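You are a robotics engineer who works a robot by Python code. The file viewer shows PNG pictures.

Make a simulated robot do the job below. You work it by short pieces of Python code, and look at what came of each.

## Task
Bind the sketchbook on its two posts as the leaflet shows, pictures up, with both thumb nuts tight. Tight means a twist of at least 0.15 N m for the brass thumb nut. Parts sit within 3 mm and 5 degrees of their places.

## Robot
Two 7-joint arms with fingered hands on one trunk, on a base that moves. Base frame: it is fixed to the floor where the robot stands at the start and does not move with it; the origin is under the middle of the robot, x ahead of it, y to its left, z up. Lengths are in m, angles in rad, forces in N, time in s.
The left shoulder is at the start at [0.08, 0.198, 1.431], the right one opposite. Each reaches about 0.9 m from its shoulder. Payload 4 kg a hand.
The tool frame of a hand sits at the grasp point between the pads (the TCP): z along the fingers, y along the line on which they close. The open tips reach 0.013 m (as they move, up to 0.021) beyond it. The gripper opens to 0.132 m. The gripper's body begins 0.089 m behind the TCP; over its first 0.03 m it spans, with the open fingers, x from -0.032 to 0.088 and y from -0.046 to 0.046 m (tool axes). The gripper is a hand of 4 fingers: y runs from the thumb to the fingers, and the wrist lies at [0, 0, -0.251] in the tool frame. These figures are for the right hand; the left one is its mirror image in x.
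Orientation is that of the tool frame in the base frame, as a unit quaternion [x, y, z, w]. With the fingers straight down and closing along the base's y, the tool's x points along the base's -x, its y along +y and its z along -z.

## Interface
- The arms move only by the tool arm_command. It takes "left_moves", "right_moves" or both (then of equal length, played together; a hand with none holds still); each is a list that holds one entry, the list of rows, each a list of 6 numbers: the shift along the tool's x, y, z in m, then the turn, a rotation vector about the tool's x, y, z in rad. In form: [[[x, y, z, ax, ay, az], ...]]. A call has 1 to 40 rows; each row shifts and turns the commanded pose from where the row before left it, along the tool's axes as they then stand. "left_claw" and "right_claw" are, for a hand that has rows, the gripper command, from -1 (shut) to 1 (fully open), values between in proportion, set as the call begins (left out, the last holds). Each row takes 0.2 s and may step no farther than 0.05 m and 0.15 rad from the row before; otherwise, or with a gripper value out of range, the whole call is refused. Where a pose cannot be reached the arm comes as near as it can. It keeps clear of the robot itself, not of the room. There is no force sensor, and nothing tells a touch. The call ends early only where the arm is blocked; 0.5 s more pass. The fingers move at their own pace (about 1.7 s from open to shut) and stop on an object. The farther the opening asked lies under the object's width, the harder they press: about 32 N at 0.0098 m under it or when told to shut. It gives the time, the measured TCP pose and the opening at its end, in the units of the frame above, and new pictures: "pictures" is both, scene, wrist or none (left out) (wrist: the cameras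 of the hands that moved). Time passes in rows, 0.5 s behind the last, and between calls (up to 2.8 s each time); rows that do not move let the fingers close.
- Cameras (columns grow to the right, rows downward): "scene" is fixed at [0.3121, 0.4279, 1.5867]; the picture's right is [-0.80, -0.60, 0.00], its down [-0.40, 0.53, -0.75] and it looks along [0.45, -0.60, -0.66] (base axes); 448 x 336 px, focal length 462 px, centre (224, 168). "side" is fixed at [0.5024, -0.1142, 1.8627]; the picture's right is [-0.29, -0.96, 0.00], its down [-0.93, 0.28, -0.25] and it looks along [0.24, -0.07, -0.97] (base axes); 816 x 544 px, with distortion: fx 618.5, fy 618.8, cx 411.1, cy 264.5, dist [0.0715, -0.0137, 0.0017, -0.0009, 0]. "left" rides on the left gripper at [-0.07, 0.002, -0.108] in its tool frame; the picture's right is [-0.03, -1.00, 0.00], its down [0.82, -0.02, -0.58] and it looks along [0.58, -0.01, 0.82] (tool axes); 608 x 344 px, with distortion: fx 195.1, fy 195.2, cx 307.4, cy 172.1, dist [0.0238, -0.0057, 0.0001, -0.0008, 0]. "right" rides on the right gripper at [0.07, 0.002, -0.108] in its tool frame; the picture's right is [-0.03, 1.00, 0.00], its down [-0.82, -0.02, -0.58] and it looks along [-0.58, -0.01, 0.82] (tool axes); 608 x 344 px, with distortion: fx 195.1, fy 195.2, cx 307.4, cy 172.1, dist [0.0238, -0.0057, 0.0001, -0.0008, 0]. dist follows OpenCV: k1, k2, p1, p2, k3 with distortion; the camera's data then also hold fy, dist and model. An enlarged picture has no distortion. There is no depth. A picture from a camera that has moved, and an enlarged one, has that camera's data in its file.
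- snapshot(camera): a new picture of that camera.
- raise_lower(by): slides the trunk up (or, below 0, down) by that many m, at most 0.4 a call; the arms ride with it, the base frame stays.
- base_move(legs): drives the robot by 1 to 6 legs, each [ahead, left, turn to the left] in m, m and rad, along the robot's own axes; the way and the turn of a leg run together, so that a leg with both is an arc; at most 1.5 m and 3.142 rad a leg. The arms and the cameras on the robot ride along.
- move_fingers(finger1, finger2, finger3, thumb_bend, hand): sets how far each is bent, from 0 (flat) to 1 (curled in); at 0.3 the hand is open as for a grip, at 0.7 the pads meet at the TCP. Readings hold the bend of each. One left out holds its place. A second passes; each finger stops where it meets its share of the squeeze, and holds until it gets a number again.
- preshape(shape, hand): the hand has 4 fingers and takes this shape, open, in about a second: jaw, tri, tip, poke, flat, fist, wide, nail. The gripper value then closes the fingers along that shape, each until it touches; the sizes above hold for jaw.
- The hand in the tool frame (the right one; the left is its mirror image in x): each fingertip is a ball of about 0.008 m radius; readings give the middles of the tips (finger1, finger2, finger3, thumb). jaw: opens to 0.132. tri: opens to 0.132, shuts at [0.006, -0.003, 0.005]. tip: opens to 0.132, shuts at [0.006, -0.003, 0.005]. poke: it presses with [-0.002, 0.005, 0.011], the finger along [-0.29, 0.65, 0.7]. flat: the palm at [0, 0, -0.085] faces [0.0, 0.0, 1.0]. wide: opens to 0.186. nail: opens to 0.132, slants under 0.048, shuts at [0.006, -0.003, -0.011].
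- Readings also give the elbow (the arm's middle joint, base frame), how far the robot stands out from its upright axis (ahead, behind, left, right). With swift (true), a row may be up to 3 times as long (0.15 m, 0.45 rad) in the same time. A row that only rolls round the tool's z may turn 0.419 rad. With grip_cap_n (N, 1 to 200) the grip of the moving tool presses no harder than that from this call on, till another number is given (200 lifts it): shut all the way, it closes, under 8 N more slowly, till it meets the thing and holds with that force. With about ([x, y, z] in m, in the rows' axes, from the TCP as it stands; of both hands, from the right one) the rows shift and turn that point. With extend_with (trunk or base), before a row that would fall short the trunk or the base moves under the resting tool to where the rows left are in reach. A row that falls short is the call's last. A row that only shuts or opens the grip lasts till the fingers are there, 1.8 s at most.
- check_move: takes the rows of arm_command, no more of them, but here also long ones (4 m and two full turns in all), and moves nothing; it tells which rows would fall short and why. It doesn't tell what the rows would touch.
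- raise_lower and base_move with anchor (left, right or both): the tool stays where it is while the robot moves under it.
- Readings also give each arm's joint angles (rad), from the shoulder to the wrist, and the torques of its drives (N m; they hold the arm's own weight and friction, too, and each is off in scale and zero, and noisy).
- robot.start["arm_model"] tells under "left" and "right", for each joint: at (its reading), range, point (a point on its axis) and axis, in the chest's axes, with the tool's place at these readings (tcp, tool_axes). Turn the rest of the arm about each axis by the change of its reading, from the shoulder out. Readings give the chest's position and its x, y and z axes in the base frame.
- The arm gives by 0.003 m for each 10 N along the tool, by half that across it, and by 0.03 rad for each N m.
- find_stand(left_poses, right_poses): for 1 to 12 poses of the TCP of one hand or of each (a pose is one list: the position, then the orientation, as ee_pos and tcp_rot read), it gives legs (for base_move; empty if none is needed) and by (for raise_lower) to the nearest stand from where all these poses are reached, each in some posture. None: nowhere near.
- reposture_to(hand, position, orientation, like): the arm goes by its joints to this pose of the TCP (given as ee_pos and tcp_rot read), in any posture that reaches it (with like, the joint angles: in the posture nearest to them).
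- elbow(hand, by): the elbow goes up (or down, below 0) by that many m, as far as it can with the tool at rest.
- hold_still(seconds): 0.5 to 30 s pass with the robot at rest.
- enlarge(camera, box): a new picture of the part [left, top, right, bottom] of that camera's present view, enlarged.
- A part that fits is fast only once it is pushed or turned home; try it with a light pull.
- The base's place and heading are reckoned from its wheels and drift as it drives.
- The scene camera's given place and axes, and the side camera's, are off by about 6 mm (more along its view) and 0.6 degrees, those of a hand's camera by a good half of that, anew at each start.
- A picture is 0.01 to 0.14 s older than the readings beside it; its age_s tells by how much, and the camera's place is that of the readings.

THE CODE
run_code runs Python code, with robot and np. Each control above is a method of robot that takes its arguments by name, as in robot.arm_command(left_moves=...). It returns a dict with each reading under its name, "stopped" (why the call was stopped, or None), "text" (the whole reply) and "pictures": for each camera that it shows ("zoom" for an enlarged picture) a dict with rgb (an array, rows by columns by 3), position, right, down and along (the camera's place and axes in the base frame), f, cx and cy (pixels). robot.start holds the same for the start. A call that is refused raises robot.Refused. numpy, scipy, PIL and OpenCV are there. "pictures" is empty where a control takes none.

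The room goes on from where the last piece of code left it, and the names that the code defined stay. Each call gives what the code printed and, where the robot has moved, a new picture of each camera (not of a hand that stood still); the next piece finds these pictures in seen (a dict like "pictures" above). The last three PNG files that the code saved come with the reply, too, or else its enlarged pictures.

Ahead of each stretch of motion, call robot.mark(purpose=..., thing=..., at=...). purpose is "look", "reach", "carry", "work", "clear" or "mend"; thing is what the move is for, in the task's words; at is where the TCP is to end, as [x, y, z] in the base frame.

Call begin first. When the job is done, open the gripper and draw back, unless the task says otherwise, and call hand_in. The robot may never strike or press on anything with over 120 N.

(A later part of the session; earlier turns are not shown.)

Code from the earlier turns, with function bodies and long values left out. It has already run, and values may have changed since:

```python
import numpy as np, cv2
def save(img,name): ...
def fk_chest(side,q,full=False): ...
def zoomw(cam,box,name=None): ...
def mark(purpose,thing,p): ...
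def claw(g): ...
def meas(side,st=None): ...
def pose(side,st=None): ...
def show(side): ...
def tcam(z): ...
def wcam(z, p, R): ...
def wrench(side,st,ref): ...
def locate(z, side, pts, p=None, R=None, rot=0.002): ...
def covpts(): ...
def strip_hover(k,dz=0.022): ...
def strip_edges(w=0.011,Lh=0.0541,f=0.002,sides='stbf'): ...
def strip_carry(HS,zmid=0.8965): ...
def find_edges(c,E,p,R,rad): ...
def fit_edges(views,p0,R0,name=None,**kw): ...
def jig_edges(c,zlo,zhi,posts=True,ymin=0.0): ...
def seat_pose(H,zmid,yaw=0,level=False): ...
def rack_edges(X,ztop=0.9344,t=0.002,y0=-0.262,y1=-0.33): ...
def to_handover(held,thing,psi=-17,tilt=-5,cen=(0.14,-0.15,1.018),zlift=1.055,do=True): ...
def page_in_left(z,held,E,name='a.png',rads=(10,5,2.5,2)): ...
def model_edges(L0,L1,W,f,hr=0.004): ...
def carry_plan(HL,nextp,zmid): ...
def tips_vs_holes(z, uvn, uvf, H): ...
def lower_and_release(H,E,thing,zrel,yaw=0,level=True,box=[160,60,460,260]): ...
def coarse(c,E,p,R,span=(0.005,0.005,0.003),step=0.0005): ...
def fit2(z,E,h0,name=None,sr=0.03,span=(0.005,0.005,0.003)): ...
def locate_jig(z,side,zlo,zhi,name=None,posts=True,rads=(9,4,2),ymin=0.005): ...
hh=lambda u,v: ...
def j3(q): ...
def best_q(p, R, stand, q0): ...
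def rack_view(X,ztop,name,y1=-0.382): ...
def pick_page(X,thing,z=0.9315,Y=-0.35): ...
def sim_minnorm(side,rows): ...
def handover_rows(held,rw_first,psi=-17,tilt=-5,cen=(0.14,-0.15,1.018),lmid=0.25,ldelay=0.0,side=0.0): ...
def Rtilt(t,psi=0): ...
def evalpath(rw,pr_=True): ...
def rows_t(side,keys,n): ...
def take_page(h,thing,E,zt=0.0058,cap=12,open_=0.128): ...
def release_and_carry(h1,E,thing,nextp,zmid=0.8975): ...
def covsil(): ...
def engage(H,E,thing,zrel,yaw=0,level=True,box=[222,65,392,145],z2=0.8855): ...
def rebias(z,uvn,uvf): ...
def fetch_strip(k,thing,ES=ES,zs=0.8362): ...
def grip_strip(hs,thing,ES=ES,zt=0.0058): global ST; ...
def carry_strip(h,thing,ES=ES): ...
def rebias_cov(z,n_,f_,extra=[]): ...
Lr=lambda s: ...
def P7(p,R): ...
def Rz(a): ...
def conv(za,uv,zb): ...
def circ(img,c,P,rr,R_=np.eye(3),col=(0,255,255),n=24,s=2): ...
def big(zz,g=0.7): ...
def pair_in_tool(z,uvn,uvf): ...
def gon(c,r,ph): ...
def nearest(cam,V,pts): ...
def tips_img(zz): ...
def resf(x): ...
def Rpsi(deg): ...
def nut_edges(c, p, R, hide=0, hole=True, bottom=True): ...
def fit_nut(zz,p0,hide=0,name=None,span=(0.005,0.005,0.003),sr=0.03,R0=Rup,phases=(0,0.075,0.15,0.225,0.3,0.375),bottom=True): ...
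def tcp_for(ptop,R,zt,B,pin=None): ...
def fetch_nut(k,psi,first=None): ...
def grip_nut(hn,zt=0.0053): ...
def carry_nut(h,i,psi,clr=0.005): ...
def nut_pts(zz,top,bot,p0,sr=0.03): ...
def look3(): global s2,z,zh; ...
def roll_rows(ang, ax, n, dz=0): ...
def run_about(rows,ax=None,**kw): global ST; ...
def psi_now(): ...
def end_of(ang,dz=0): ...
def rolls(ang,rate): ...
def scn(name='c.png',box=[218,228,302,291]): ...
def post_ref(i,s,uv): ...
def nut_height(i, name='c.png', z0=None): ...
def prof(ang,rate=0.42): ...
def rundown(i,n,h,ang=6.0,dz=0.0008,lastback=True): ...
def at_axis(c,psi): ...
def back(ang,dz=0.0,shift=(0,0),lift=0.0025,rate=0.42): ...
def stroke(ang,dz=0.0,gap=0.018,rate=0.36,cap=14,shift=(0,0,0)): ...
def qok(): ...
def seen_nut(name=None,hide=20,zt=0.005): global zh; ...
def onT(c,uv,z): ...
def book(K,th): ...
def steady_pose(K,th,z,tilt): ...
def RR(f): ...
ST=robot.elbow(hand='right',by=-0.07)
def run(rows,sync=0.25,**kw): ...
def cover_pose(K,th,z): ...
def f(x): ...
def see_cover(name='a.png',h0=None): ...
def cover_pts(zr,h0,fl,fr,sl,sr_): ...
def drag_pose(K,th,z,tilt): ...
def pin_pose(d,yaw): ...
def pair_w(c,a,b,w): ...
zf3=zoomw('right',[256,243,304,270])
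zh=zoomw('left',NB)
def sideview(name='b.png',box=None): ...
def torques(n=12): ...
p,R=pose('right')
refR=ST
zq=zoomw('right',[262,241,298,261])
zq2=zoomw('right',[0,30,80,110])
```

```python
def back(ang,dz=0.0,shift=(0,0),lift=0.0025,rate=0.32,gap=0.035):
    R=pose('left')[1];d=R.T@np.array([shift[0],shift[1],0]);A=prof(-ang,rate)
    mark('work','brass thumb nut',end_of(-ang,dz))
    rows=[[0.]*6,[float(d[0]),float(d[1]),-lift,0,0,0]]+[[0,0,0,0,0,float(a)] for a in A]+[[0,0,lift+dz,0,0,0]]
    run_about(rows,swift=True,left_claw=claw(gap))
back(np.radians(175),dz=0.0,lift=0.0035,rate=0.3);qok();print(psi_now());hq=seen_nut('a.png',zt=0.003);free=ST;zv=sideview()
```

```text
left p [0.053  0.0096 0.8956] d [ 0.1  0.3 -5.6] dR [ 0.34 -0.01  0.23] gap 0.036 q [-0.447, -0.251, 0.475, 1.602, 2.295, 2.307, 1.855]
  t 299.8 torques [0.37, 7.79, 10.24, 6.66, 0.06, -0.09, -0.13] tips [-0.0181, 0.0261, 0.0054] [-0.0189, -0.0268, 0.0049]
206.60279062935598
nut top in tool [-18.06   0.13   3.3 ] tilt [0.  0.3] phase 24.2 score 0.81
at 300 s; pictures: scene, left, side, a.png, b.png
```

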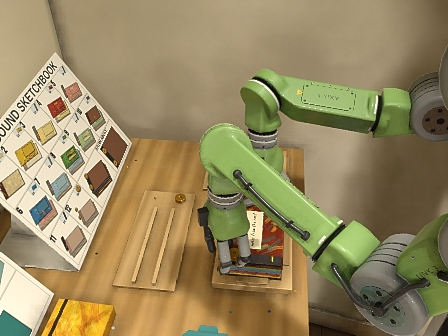

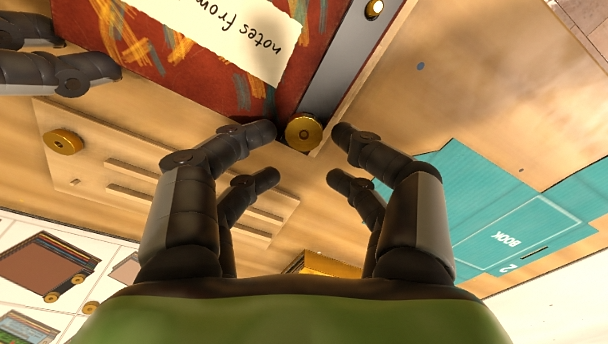

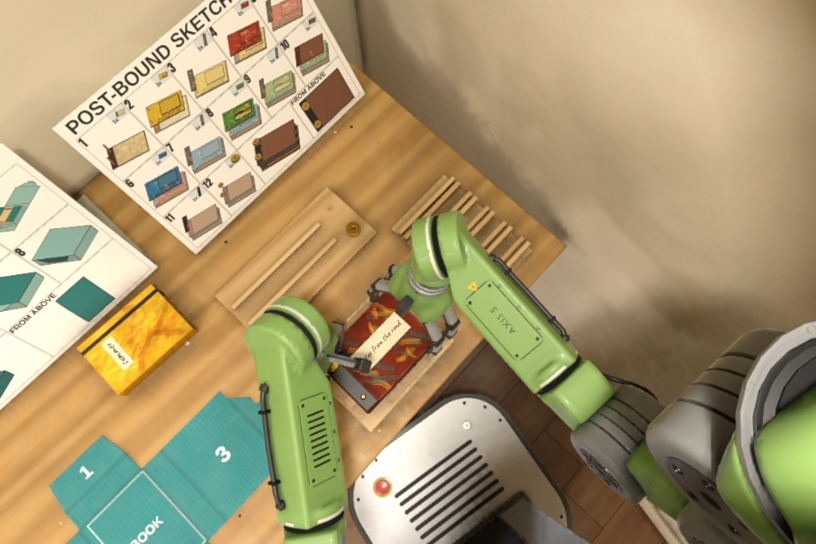

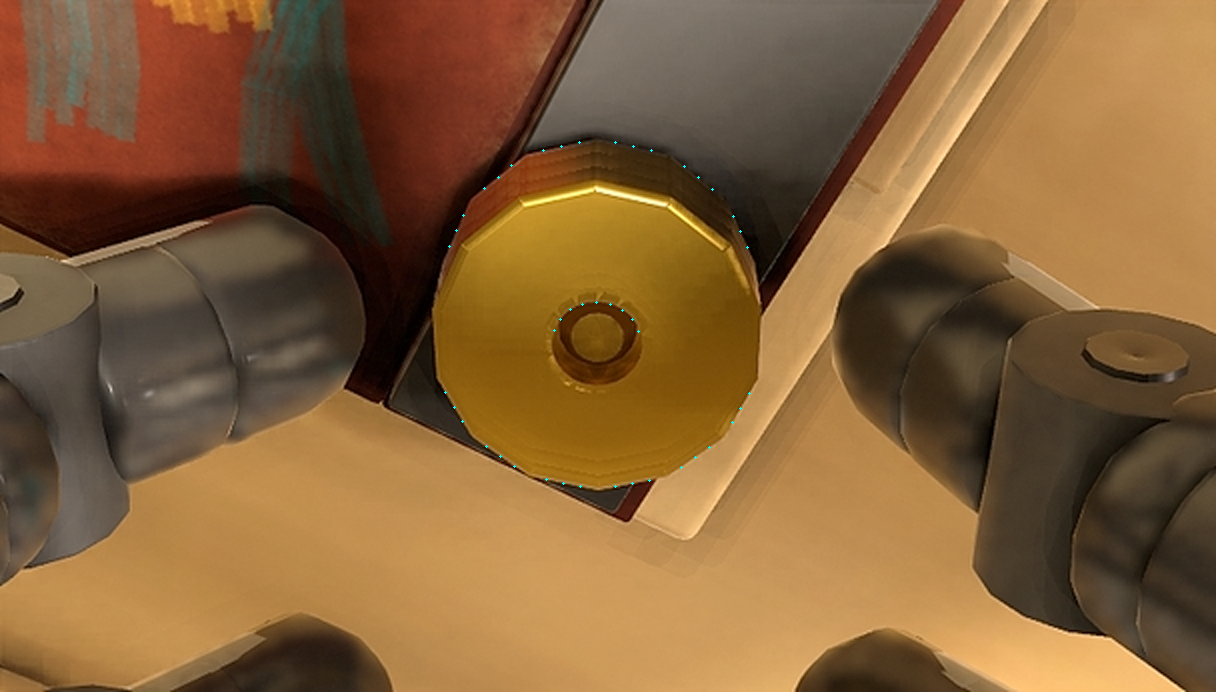

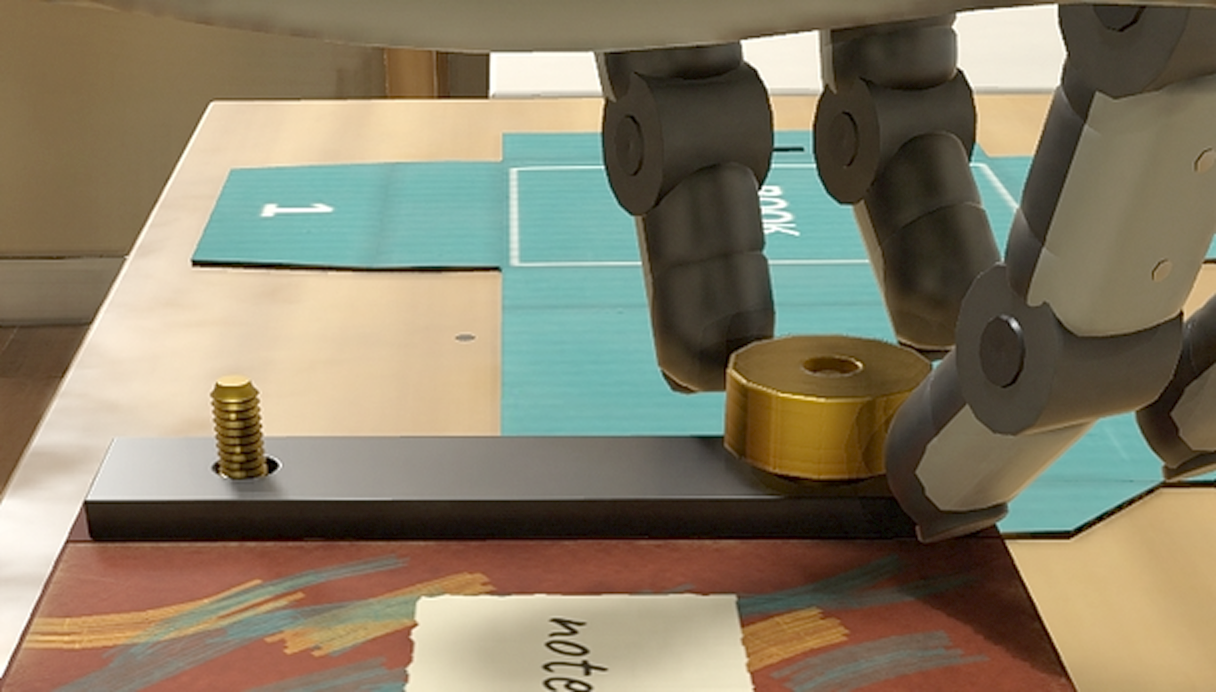

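```python
def nut_torque(st,ref):
    # twist about the nut's axis from the three wrist drives (positive: the hand drives it clockwise)
    P_,R_,pts,axs=fk_chest('left',st['left_joint angles'],True);c_=P_+R_@[-0.018,0,0.005]
    d=np.array(st['left_joint torques'])-np.array(ref['left_joint torques'])
    A=np.array([[np.cross(axs[i],c_-pts[i])@R_[:,0],np.cross(axs[i],c_-pts[i])@R_[:,1],axs[i]@R_[:,2]] for i in(4,5,6)])
    x=np.linalg.solve(A,d[4:]);return 'Fx %.1f Fy %.1f twist %.3f (drive 7 alone %.3f)'%(x[0],x[1],x[2],A[2,2]*d[6])
BASE={'left_joint torques':[0,0,0,0,-0.05,0.0,-0.11]}
mark('work','brass thumb nut',end_of(0.8,0.0012))
run_about([[0,0,0.0012,0,0,0]]+[[0.]*6]*9,left_claw=-1,grip_cap_n=24,pictures='wrist');g_=ST;print(ST['left_fingertips'],nut_torque(ST,BASE))
hq=seen_nut('a.png',hide=40,zt=0.002);w0=ST['pictures']['left']['rgb']
run_about(rolls(0.4,0.1),pictures='wrist');print(ST['left_fingertips'],nut_torque(ST,BASE));w1=ST['pictures']['left']['rgb']
hq=seen_nut('b.png',hide=40,zt=0.002)
save(np.vstack([cv2.resize(w[100:170,235:375],None,fx=6,fy=6,interpolation=cv2.INTER_CUBIC) for w in(w0,w1)]),'c.png')
```

```text
left p [0.0531 0.008  0.8938] d [ 0.2 -1.2 -6.2] dR [ 0.11 -0.    0.23] gap 0.0121 q [-0.447, -0.248, 0.469, 1.599, 2.3, 2.299, 1.862]
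  t 302.0 torques [-0.05, 7.51, 10.58, 7.68, 0.07, -0.07, -0.12] tips [-0.0185, 0.0155, 0.004] [-0.0191, -0.016, 0.0047]
[[-0.0185, 0.0155, 0.004], [0.0181, 0.0045, 0.0041], [0.0188, -0.005, 0.0042], [-0.0191, -0.016, 0.0047]] Fx -0.0 Fy 1.1 twist 0.029 (drive 7 alone 0.010)
nut top in tool [-17.98   0.03   1.17] tilt [-0.1  0.3] phase 24.3 score 0.75
left p [0.0543 0.0001 0.9001] d [-0.6 -2.3  0.1] dR [0.25 0.06 0.09] gap 0.009 q [-0.461, -0.251, 0.524, 1.555, 2.293, 2.309, 1.466]
  t 303.3 torques [-0.63, 3.14, 5.92, 3.44, 0.9, 0.48, 0.03] tips [-0.0177, 0.0037, -0.0005] [-0.0177, -0.0041, -0.0006]
[[-0.0177, 0.0037, -0.0005], [0.0183, 0.0054, 0.0052], [0.0182, -0.001, 0.002], [-0.0177, -0.0041, -0.0006]] Fx -1.4 Fy 4.1 twist -0.067 (drive 7 alone -0.140)
nut top in tool [-18.33  -4.09  -1.88] tilt [-0.   0.1] phase 25.6 score 0.29
at 304 s; pictures: scene, left, side, a.png, b.png, c.png
```

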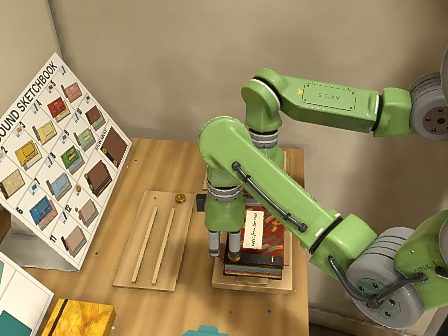

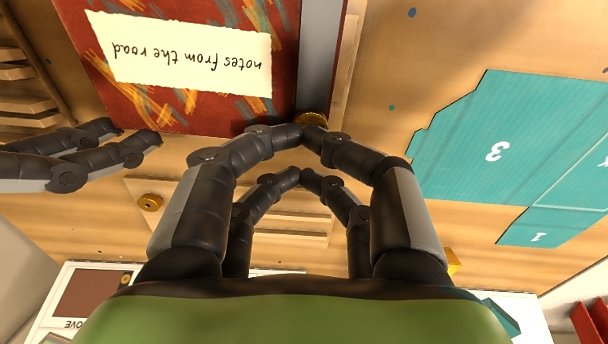

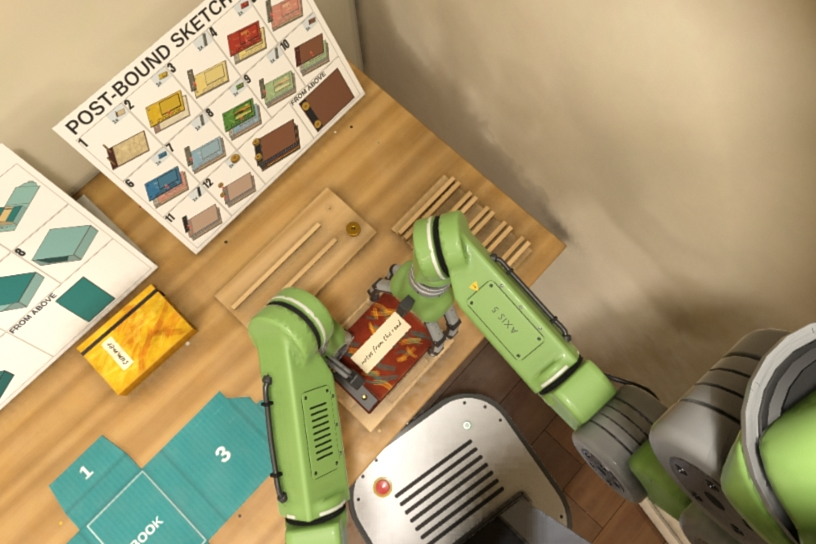

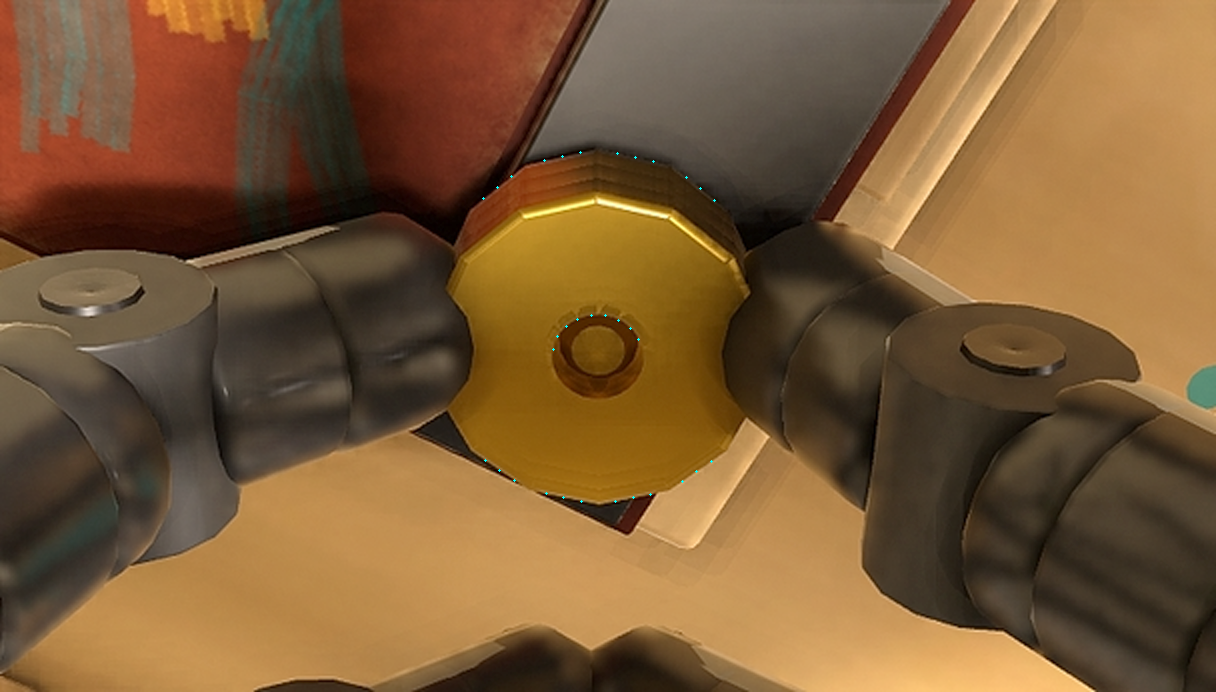

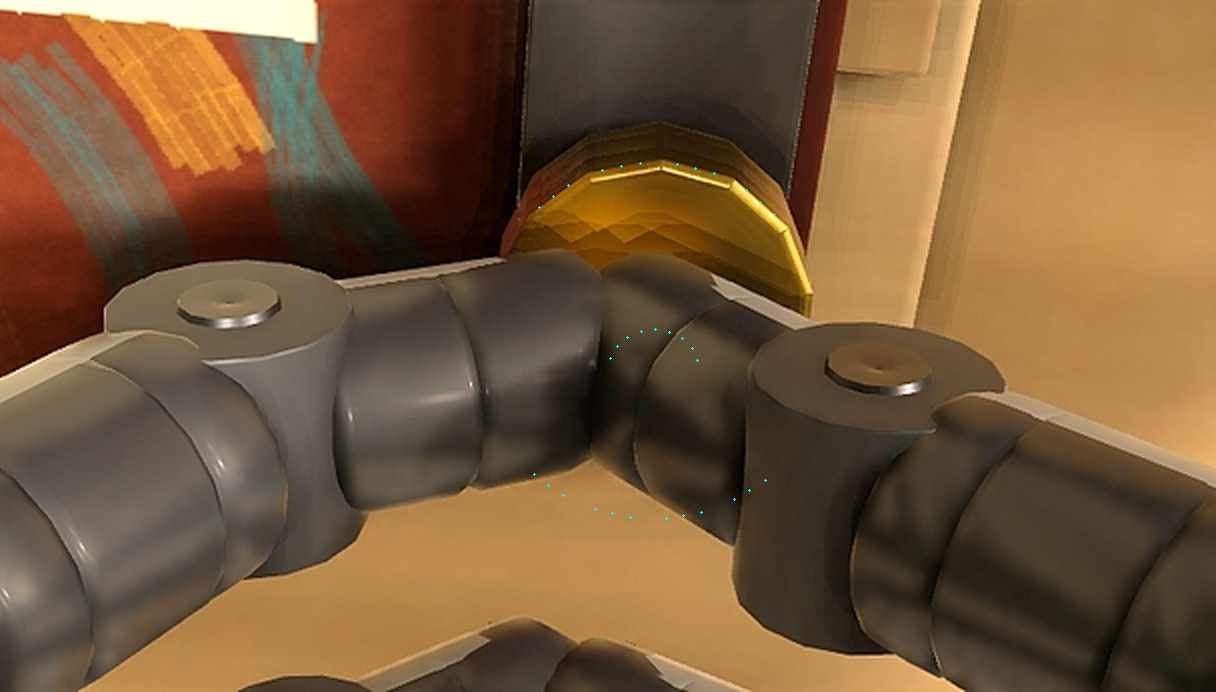

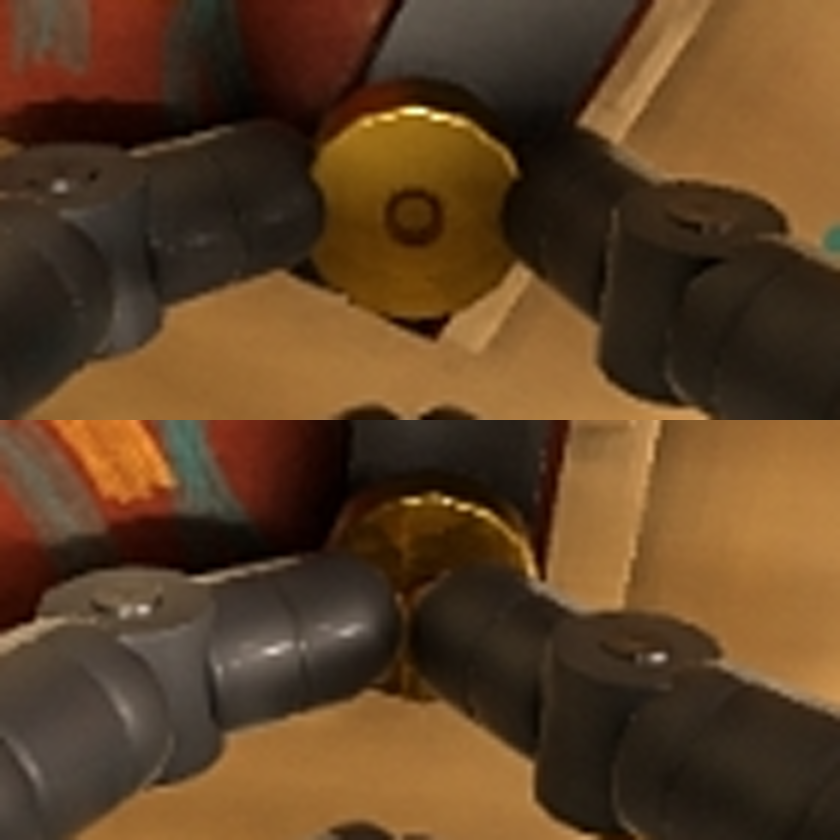

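```python
mark('mend','brass thumb nut',end_of(-0.28))
run_about([[0,0,-0.005,0,0,0],[0,0,0,0,0,-0.07],[0,0,0,0,0,-0.14],[0,0,0.002,0,0,-0.07],[0,0,0.003,0,0,0]],left_claw=claw(0.035));print(psi_now())
hq=seen_nut('a.png',zt=0.002);zv=sideview();s=scn('c.png');print(nut_torque(ST,BASE));free=ST
```

```text
left p [0.0521 0.0077 0.8946] d [-1.7  0.4 -5.4] dR [0.26 0.32 0.28] gap 0.0345 q [-0.447, -0.248, 0.48, 1.588, 2.295, 2.307, 1.738]
  t 305.7 torques [0.19, 7.42, 10.42, 6.46, -0.01, -0.04, -0.14] tips [-0.0178, 0.026, 0.0067] [-0.0178, -0.0248, 0.0046]
199.72729708778607
nut top in tool [-18.91   0.39   2.59] tilt [-0.1  0.3] phase 11.6 score 0.76
Fx 0.1 Fy 0.3 twist 0.036 (drive 7 alone 0.030)
at 306 s; pictures: scene, left, side, a.png, b.png, c.png
```

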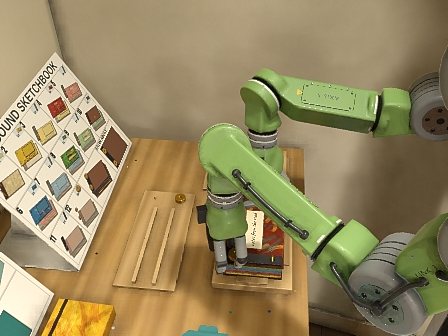

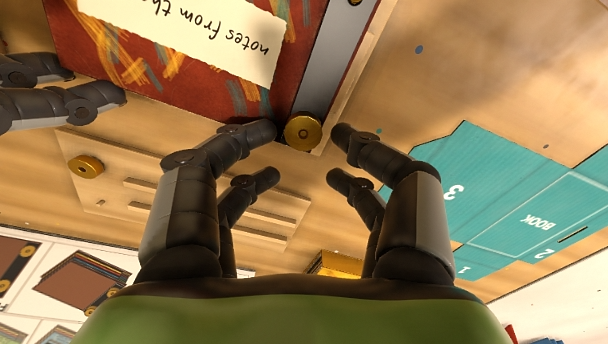

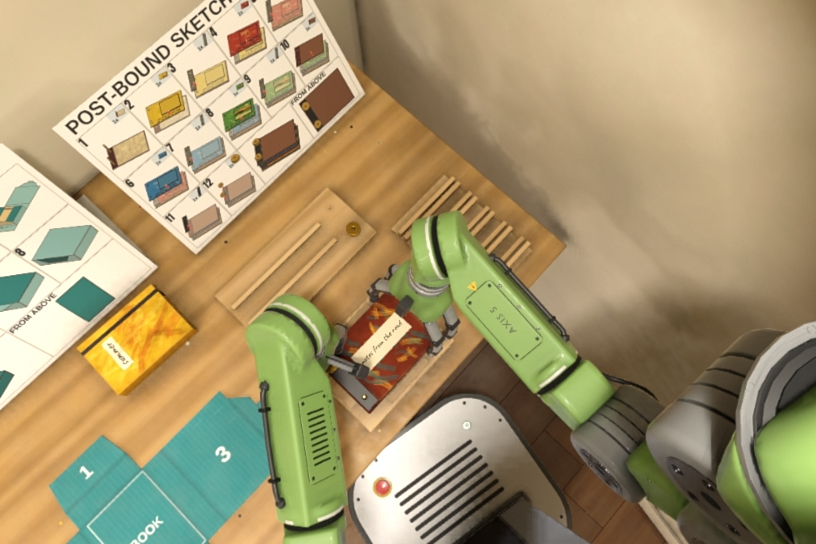

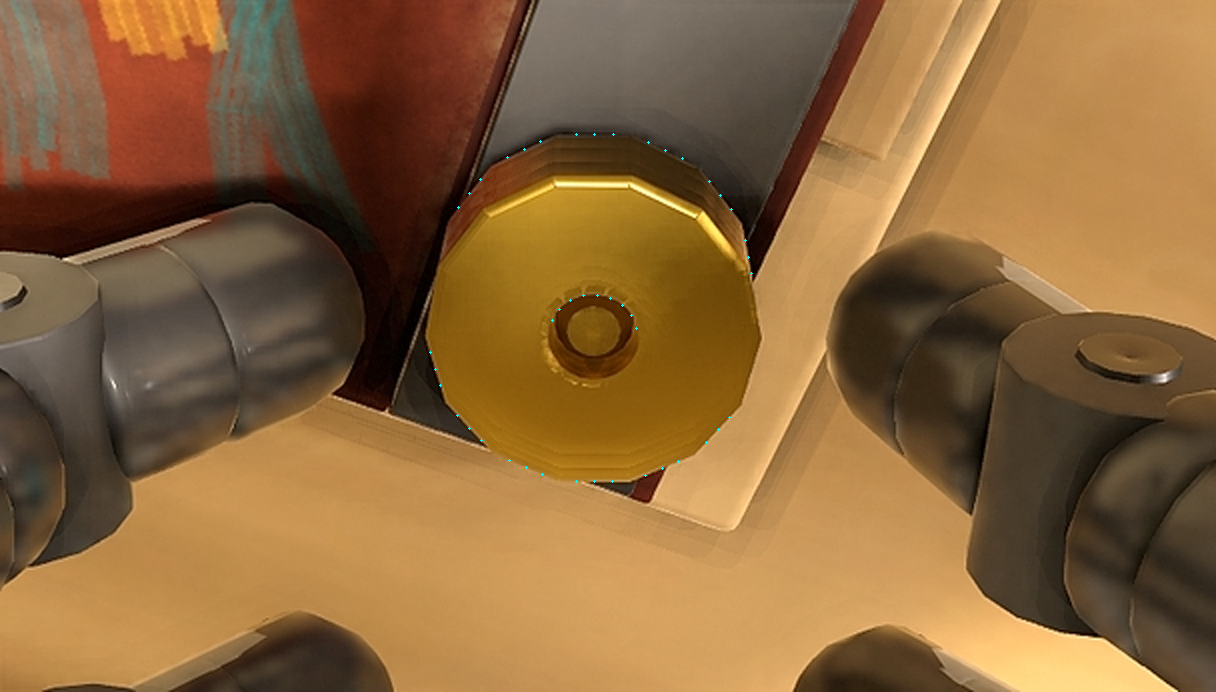

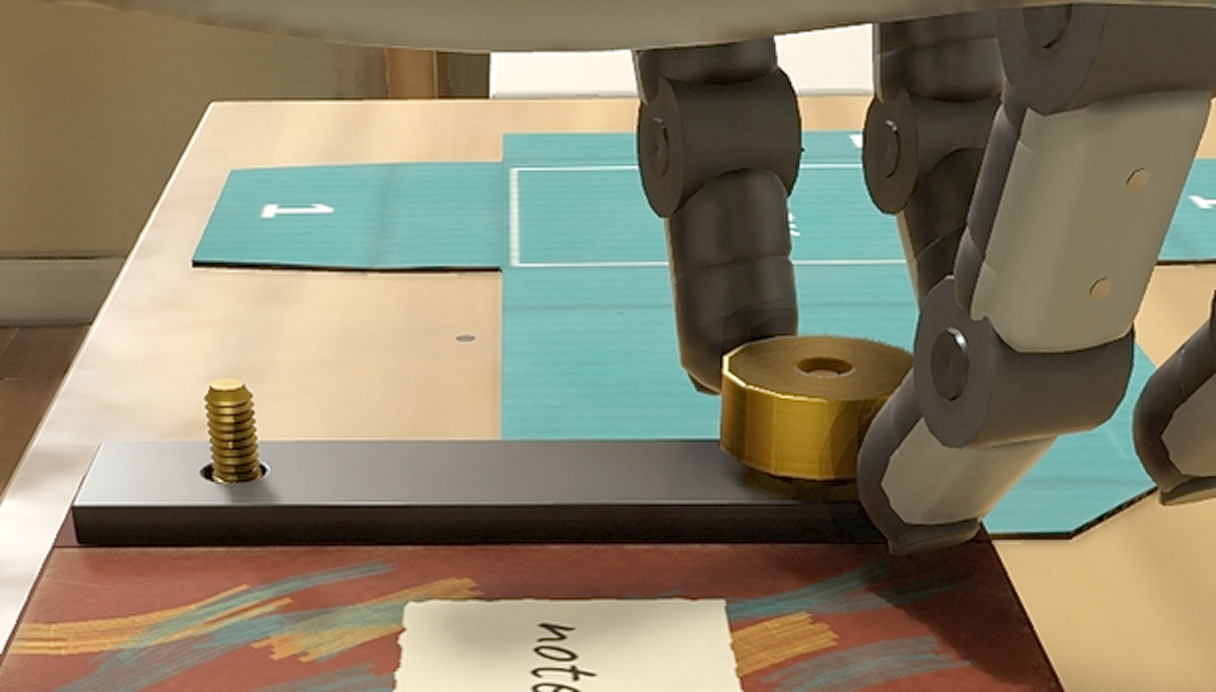

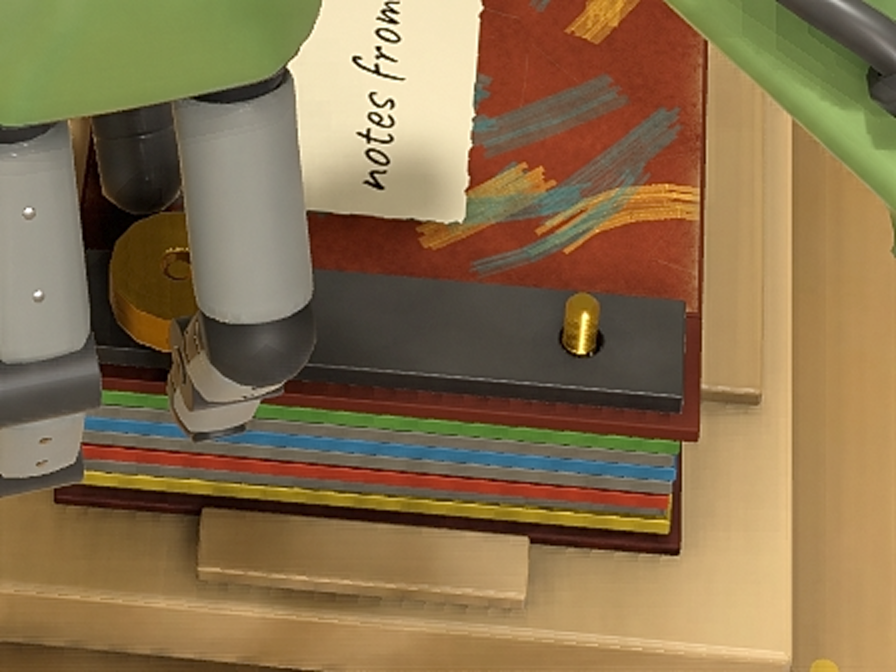

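```python
def abs_phase(hq): return (np.degrees(np.arctan2(hq[1][1,0],hq[1][0,0]))-psi_meas())%(360/14)
def psi_meas():
    R=meas('left')[1];return np.degrees(np.arctan2(-R[1,0],-R[0,0]))%360
print('nut angle',abs_phase(hq))
mark('work','brass thumb nut',end_of(0.7,0.0026))
run_about([[-0.0007,0,0.0026,0,0,0]],left_claw=claw(0.034))
run_about([[0.]*6]*3,left_claw=claw(0.015),grip_cap_n=16);print(ST['left_fingertips'],nut_torque(ST,BASE))
hq=seen_nut('a.png',hide=40,zt=0.0);print('nut angle',abs_phase(hq))
for k in range(2):
    run_about(rolls(0.12,0.12));print(nut_torque(ST,BASE))
    hq=seen_nut('bc'[k]+'.png',hide=40,zt=0.0);print('nut angle',abs_phase(hq))
    if min(ST['left_fingertips'][0][2],ST['left_fingertips'][3][2])<0.003 or hq[0][2]>0.0025: break
```

```text
nut angle 17.253790955934925
left p [0.0514 0.0084 0.8925] d [-1.7  1.4 -4.9] dR [0.15 0.33 0.28] gap 0.0345 q [-0.449, -0.248, 0.471, 1.588, 2.307, 2.29, 1.749]
  t 307.1 torques [-0.41, 7.9, 9.95, 5.91, 0.04, -0.09, -0.01] tips [-0.0178, 0.026, 0.0067] [-0.0178, -0.0248, 0.0046]
left p [0.0513 0.0067 0.8921] d [-1.8 -0.3 -5.3] dR [0.25 0.21 0.28] gap 0.0171 q [-0.45, -0.244, 0.468, 1.587, 2.309, 2.286, 1.751]
  t 308.8 torques [0.37, 7.0, 10.92, 7.04, -0.12, -0.01, -0.03] tips [-0.0175, 0.0171, 0.0048] [-0.0182, -0.0175, 0.0057]
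[[-0.0175, 0.0171, 0.0048], [0.0183, 0.0065, 0.0005], [0.0183, -0.0064, 0.0009], [-0.0182, -0.0175, 0.0057]] Fx 0.2 Fy -0.0 twist -0.080 (drive 7 alone -0.080)
nut top in tool [-17.62   0.19  -1.43] tilt [-0.1  0.3] phase 12.4 score 0.80
nut angle 18.103997972969488
left p [0.0516 0.006  0.8923] d [-2.2  1.  -5.1] dR [0.26 0.19 0.28] gap 0.0162 q [-0.454, -0.244, 0.482, 1.571, 2.307, 2.286, 1.635]
  t 309.5 torques [0.19, 7.72, 10.64, 6.73, -0.24, -0.06, -0.09] tips [-0.0174, 0.0166, 0.0061] [-0.0191, -0.0171, 0.0051]
Fx 0.4 Fy -0.7 twist -0.033 (drive 7 alone -0.020)
nut top in tool [-17.94   0.16  -0.86] tilt [-0.1  0.3] phase 5.9 score 0.79
nut angle 18.45662074036963
left p [0.052  0.0037 0.8907] d [-2.2  0.8 -6.7] dR [0.02 0.11 0.2 ] gap 0.0158 q [-0.456, -0.248, 0.489, 1.566, 2.321, 2.269, 1.531]
  t 310.2 torques [0.13, 6.39, 9.53, 6.87, 0.03, -0.1, -0.13] tips [-0.0174, 0.0166, 0.0061] [-0.0191, -0.0171, 0.0051]
Fx 0.4 Fy 0.9 twist 0.035 (drive 7 alone 0.020)
nut top in tool [-17.93   0.06  -1.18] tilt [0.2 0. ] phase 25.6 score 0.82
nut angle 19.47682564363793
at 310 s; pictures: scene, left, side, a.png, b.png, c.png
```

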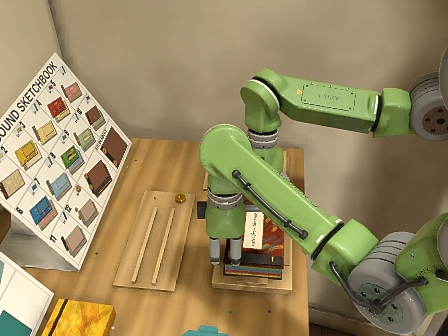

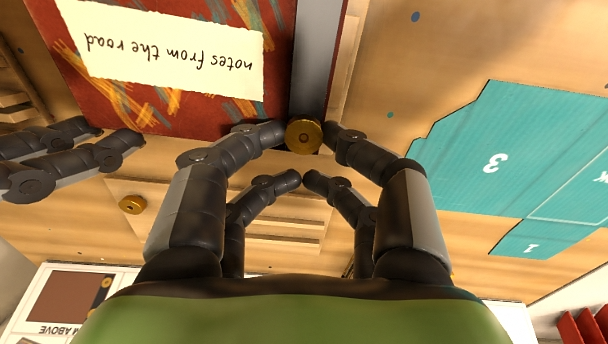

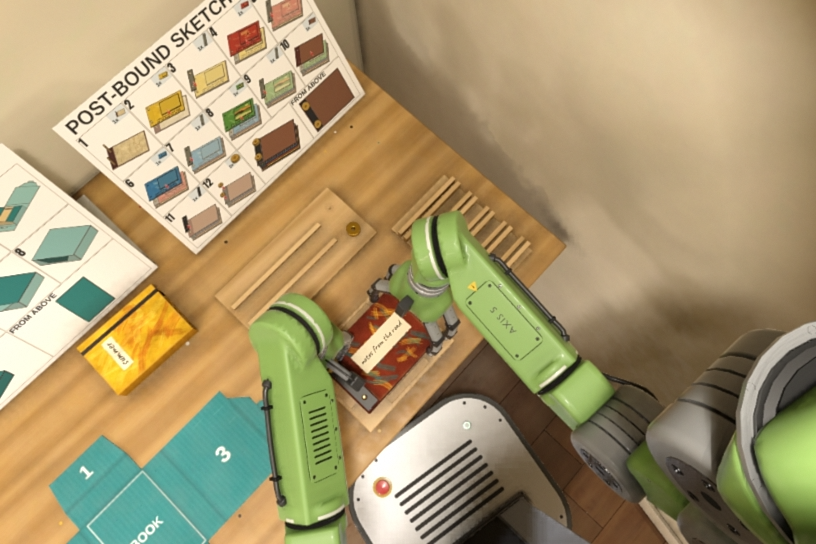

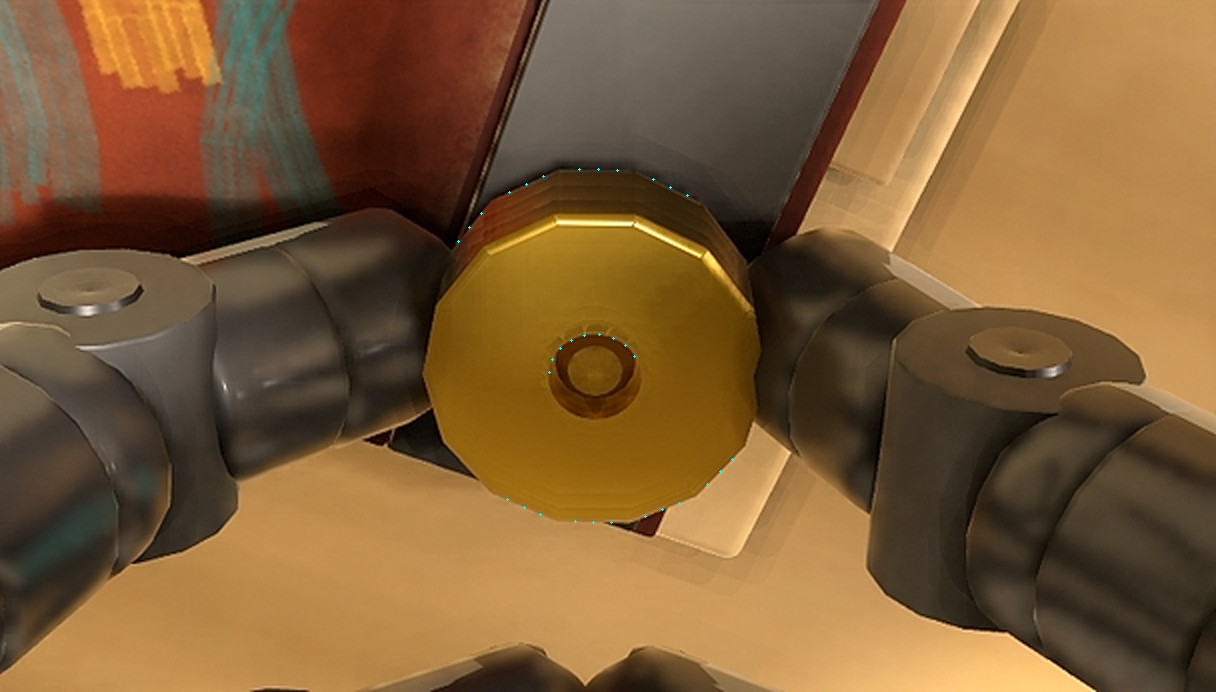

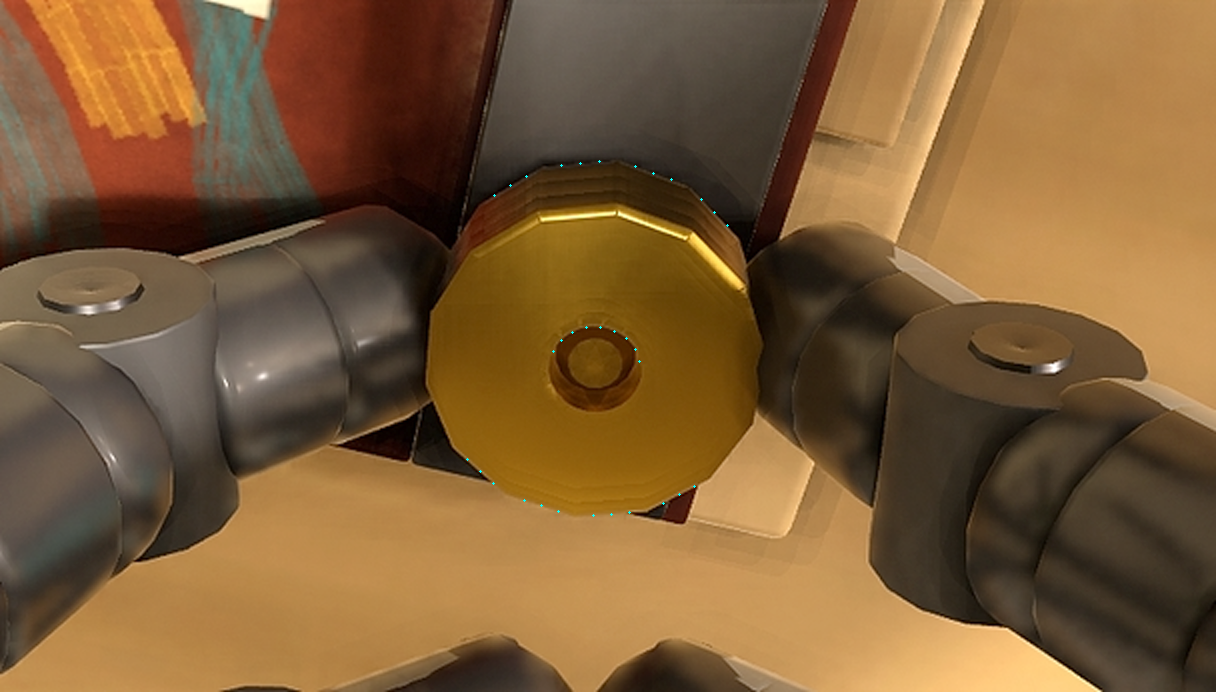

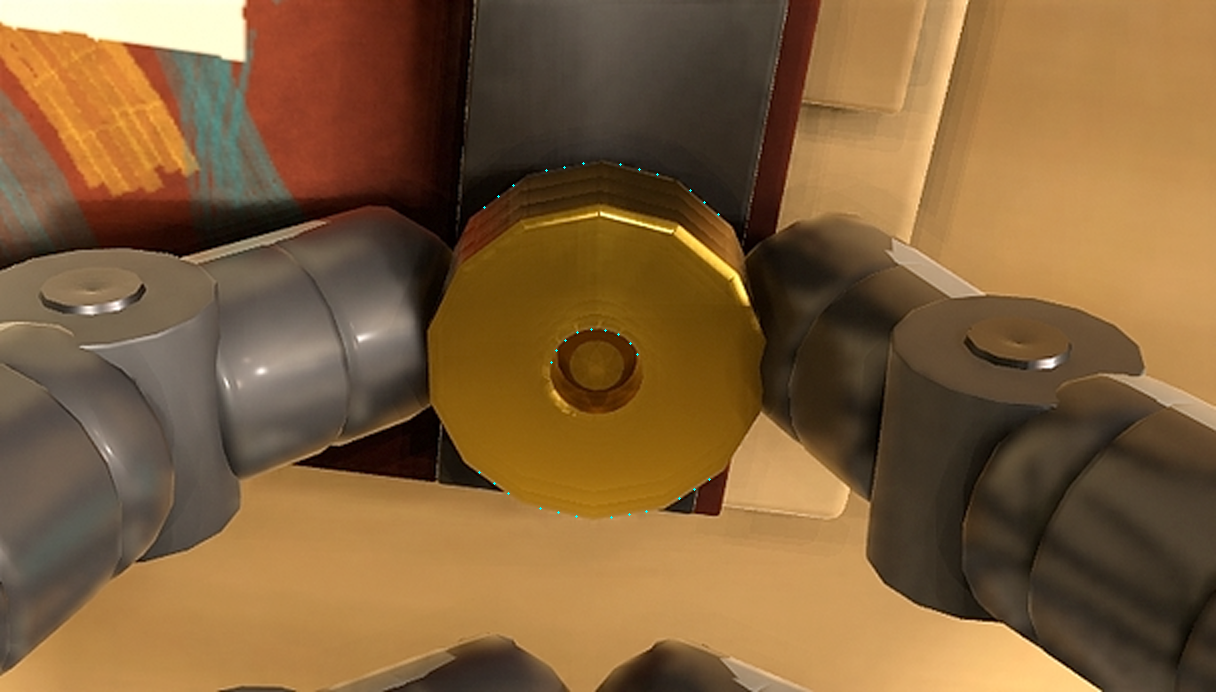

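```python
from PIL import Image
REFIMG=np.array(Image.open('a.png').convert('RGB'))
def thumb_shift(zz,ref=None):
    ref=REFIMG if ref is None else ref
    def ed(im):
        g=cv2.GaussianBlur(np.log(cv2.cvtColor(im,cv2.COLOR_RGB2GRAY).astype(np.float32)+10),(0,0),1.5);return np.minimum(np.hypot(cv2.Sobel(g,cv2.CV_32F,1,0),cv2.Sobel(g,cv2.CV_32F,0,1)),0.3)
    a,b=ed(ref),ed(big(zz,0.85));o=[]
    for (x0,y0,x1,y1) in((955,315,1085,385),(25,255,155,325)):
        W=70;X0=max(0,x0-W);m=cv2.matchTemplate(b[y0-W:y1+W,X0:x1+W],a[y0:y1,x0:x1],cv2.TM_CCOEFF_NORMED);_,v,_,l=cv2.minMaxLoc(m);o.append((l[0]+X0-x0,l[1]-W,round(v,2)))
    return o
print(thumb_shift(zh))
mark('work','brass thumb nut',end_of(0.28))
for k in range(2):
    run_about(rolls(0.14,0.14));print(nut_torque(ST,BASE))
    hq=seen_nut('bc'[k]+'.png',hide=40,zt=0.0);print('nut angle',abs_phase(hq),thumb_shift(zh))
    if min(ST['left_fingertips'][0][2],ST['left_fingertips'][3][2])<0.003 or hq[0][2]>0.0015: break
```

```text
[(-2, -9, 0.83), (3, -1, 0.91)]
left p [ 0.0536 -0.      0.8911] d [-0.7 -0.4 -6.3] dR [0.17 0.19 0.35] gap 0.0164 q [-0.464, -0.246, 0.503, 1.546, 2.32, 2.271, 1.4]
  t 310.9 torques [-0.81, 8.64, 10.78, 6.99, 0.1, 0.1, -0.12] tips [-0.0174, 0.0166, 0.0061] [-0.0195, -0.0176, 0.0053]
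Fx -0.4 Fy 0.4 twist 0.018 (drive 7 alone 0.010)
nut top in tool [-17.39  -0.44  -1.06] tilt [0.1 0.1] phase 19.3 score 0.83
nut angle 21.00333608200279 [(8, -8, 0.83), (0, 0, 0.92)]
left p [ 0.0531 -0.0036  0.892 ] d [-0.9 -1.5 -5.4] dR [0.37 0.35 0.16] gap 0.0153 q [-0.473, -0.244, 0.517, 1.527, 2.321, 2.267, 1.267]
  t 311.6 torques [0.09, 7.97, 11.16, 6.98, 0.06, 0.0, -0.18] tips [-0.0171, 0.0148, 0.0048] [-0.0188, -0.0168, 0.0053]
Fx -0.0 Fy 0.4 twist 0.077 (drive 7 alone 0.070)
nut top in tool [-17.33  -1.02  -1.17] tilt [-0.1  0.2] phase 14.8 score 0.82
nut angle 24.700834363869433 [(-5, -5, 0.86), (25, 1, 0.9)]
at 312 s; pictures: scene, left, side, b.png, c.png
```

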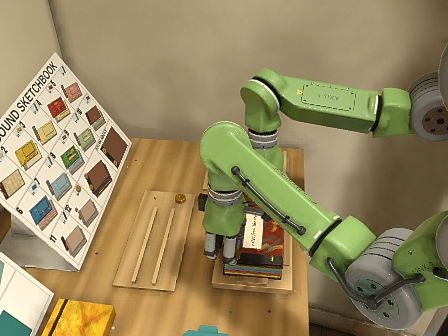

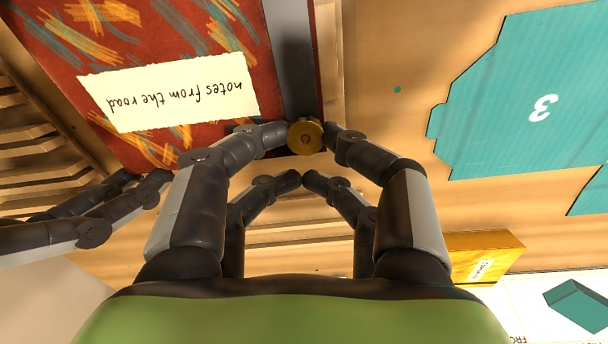

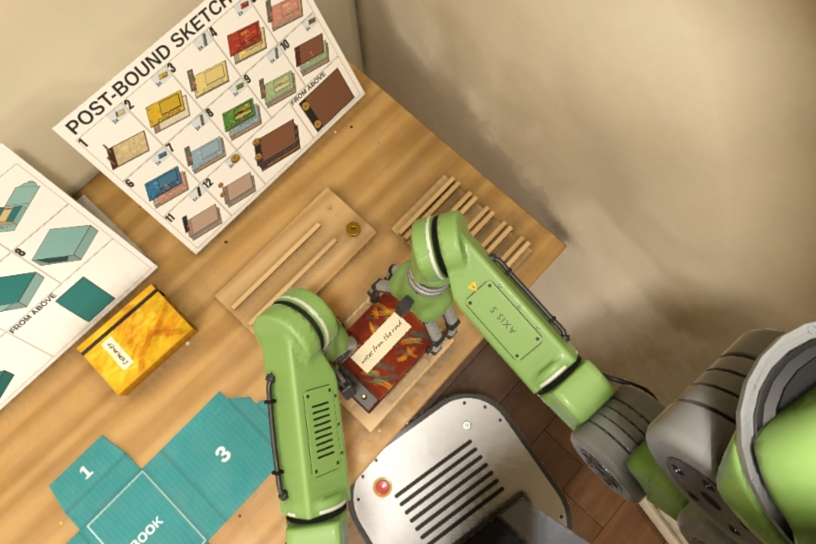

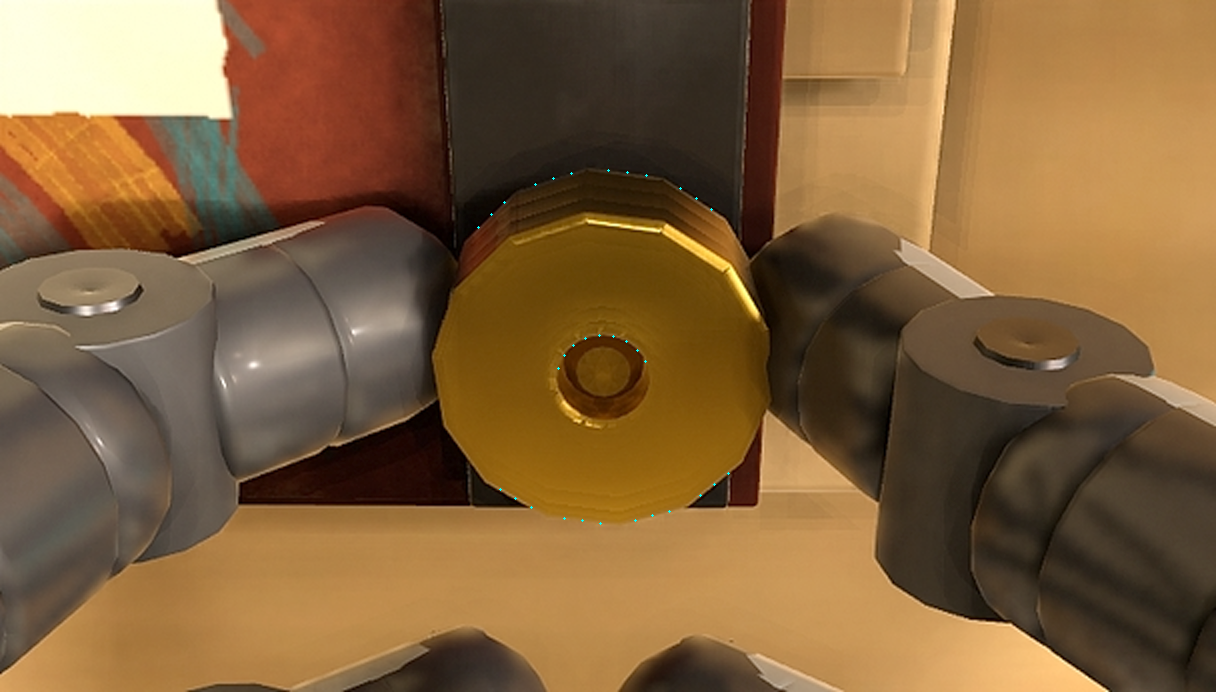

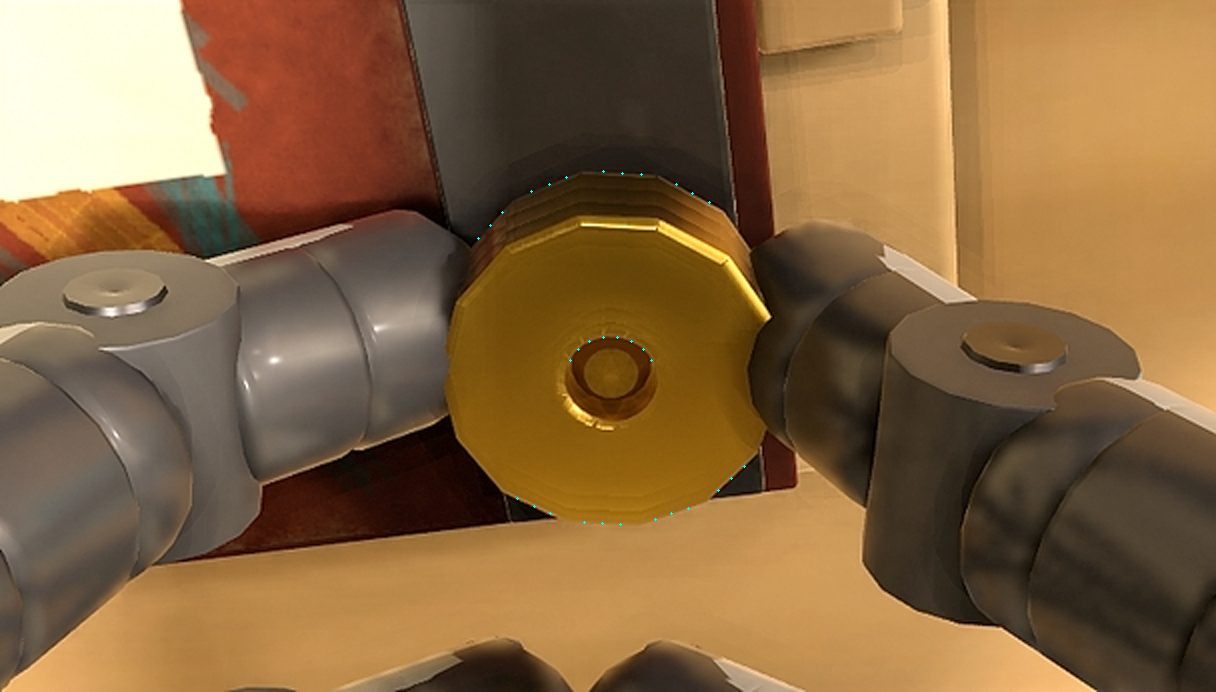

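```python
a0=abs_phase(hq);print(psi_now())
ang=np.radians(203-psi_now())
mark('work','brass thumb nut',end_of(-ang))
run_about([[0.]*6]+rolls(-ang,0.149),left_claw=claw(0.033));hq=seen_nut('a.png',zt=-0.001);print('nut angle',abs_phase(hq),a0);zv=sideview()
def avg_torque(n=5):
    global ST
    T=[ST['left_joint torques']]
    for k in range(n-1): ST=robot.hold_still(seconds=0.5);T.append(ST['left_joint torques'])
    T=np.array(T);print('drive 7:',T[:,6],'mean',T.mean(0).round(3));return {'left_joint angles':ST['left_joint angles'],'left_joint torques':T.mean(0)}
B0=avg_torque(5)
```

```text
169.93349174098327
left p [0.0517 0.0079 0.8917] d [-0.9 -0.1 -5.7] dR [0.13 0.22 0.34] gap 0.0324 q [-0.449, -0.239, 0.456, 1.597, 2.304, 2.293, 1.806]
  t 313.9 torques [-0.18, 7.31, 10.22, 6.83, -0.12, 0.03, -0.06] tips [-0.0179, 0.0241, 0.0047] [-0.0175, -0.025, 0.0051]
nut top in tool [-17.57   0.45  -0.67] tilt [-0.1  0.2] phase 21.8 score 0.84
nut angle 24.162569905025627 24.700834363869433
drive 7: [-0.06 -0.11 -0.09 -0.04 -0.08] mean [ 0.022  7.094 10.03   6.798 -0.052 -0.016 -0.076]
at 316 s; pictures: scene, left, side, a.png, b.png
```

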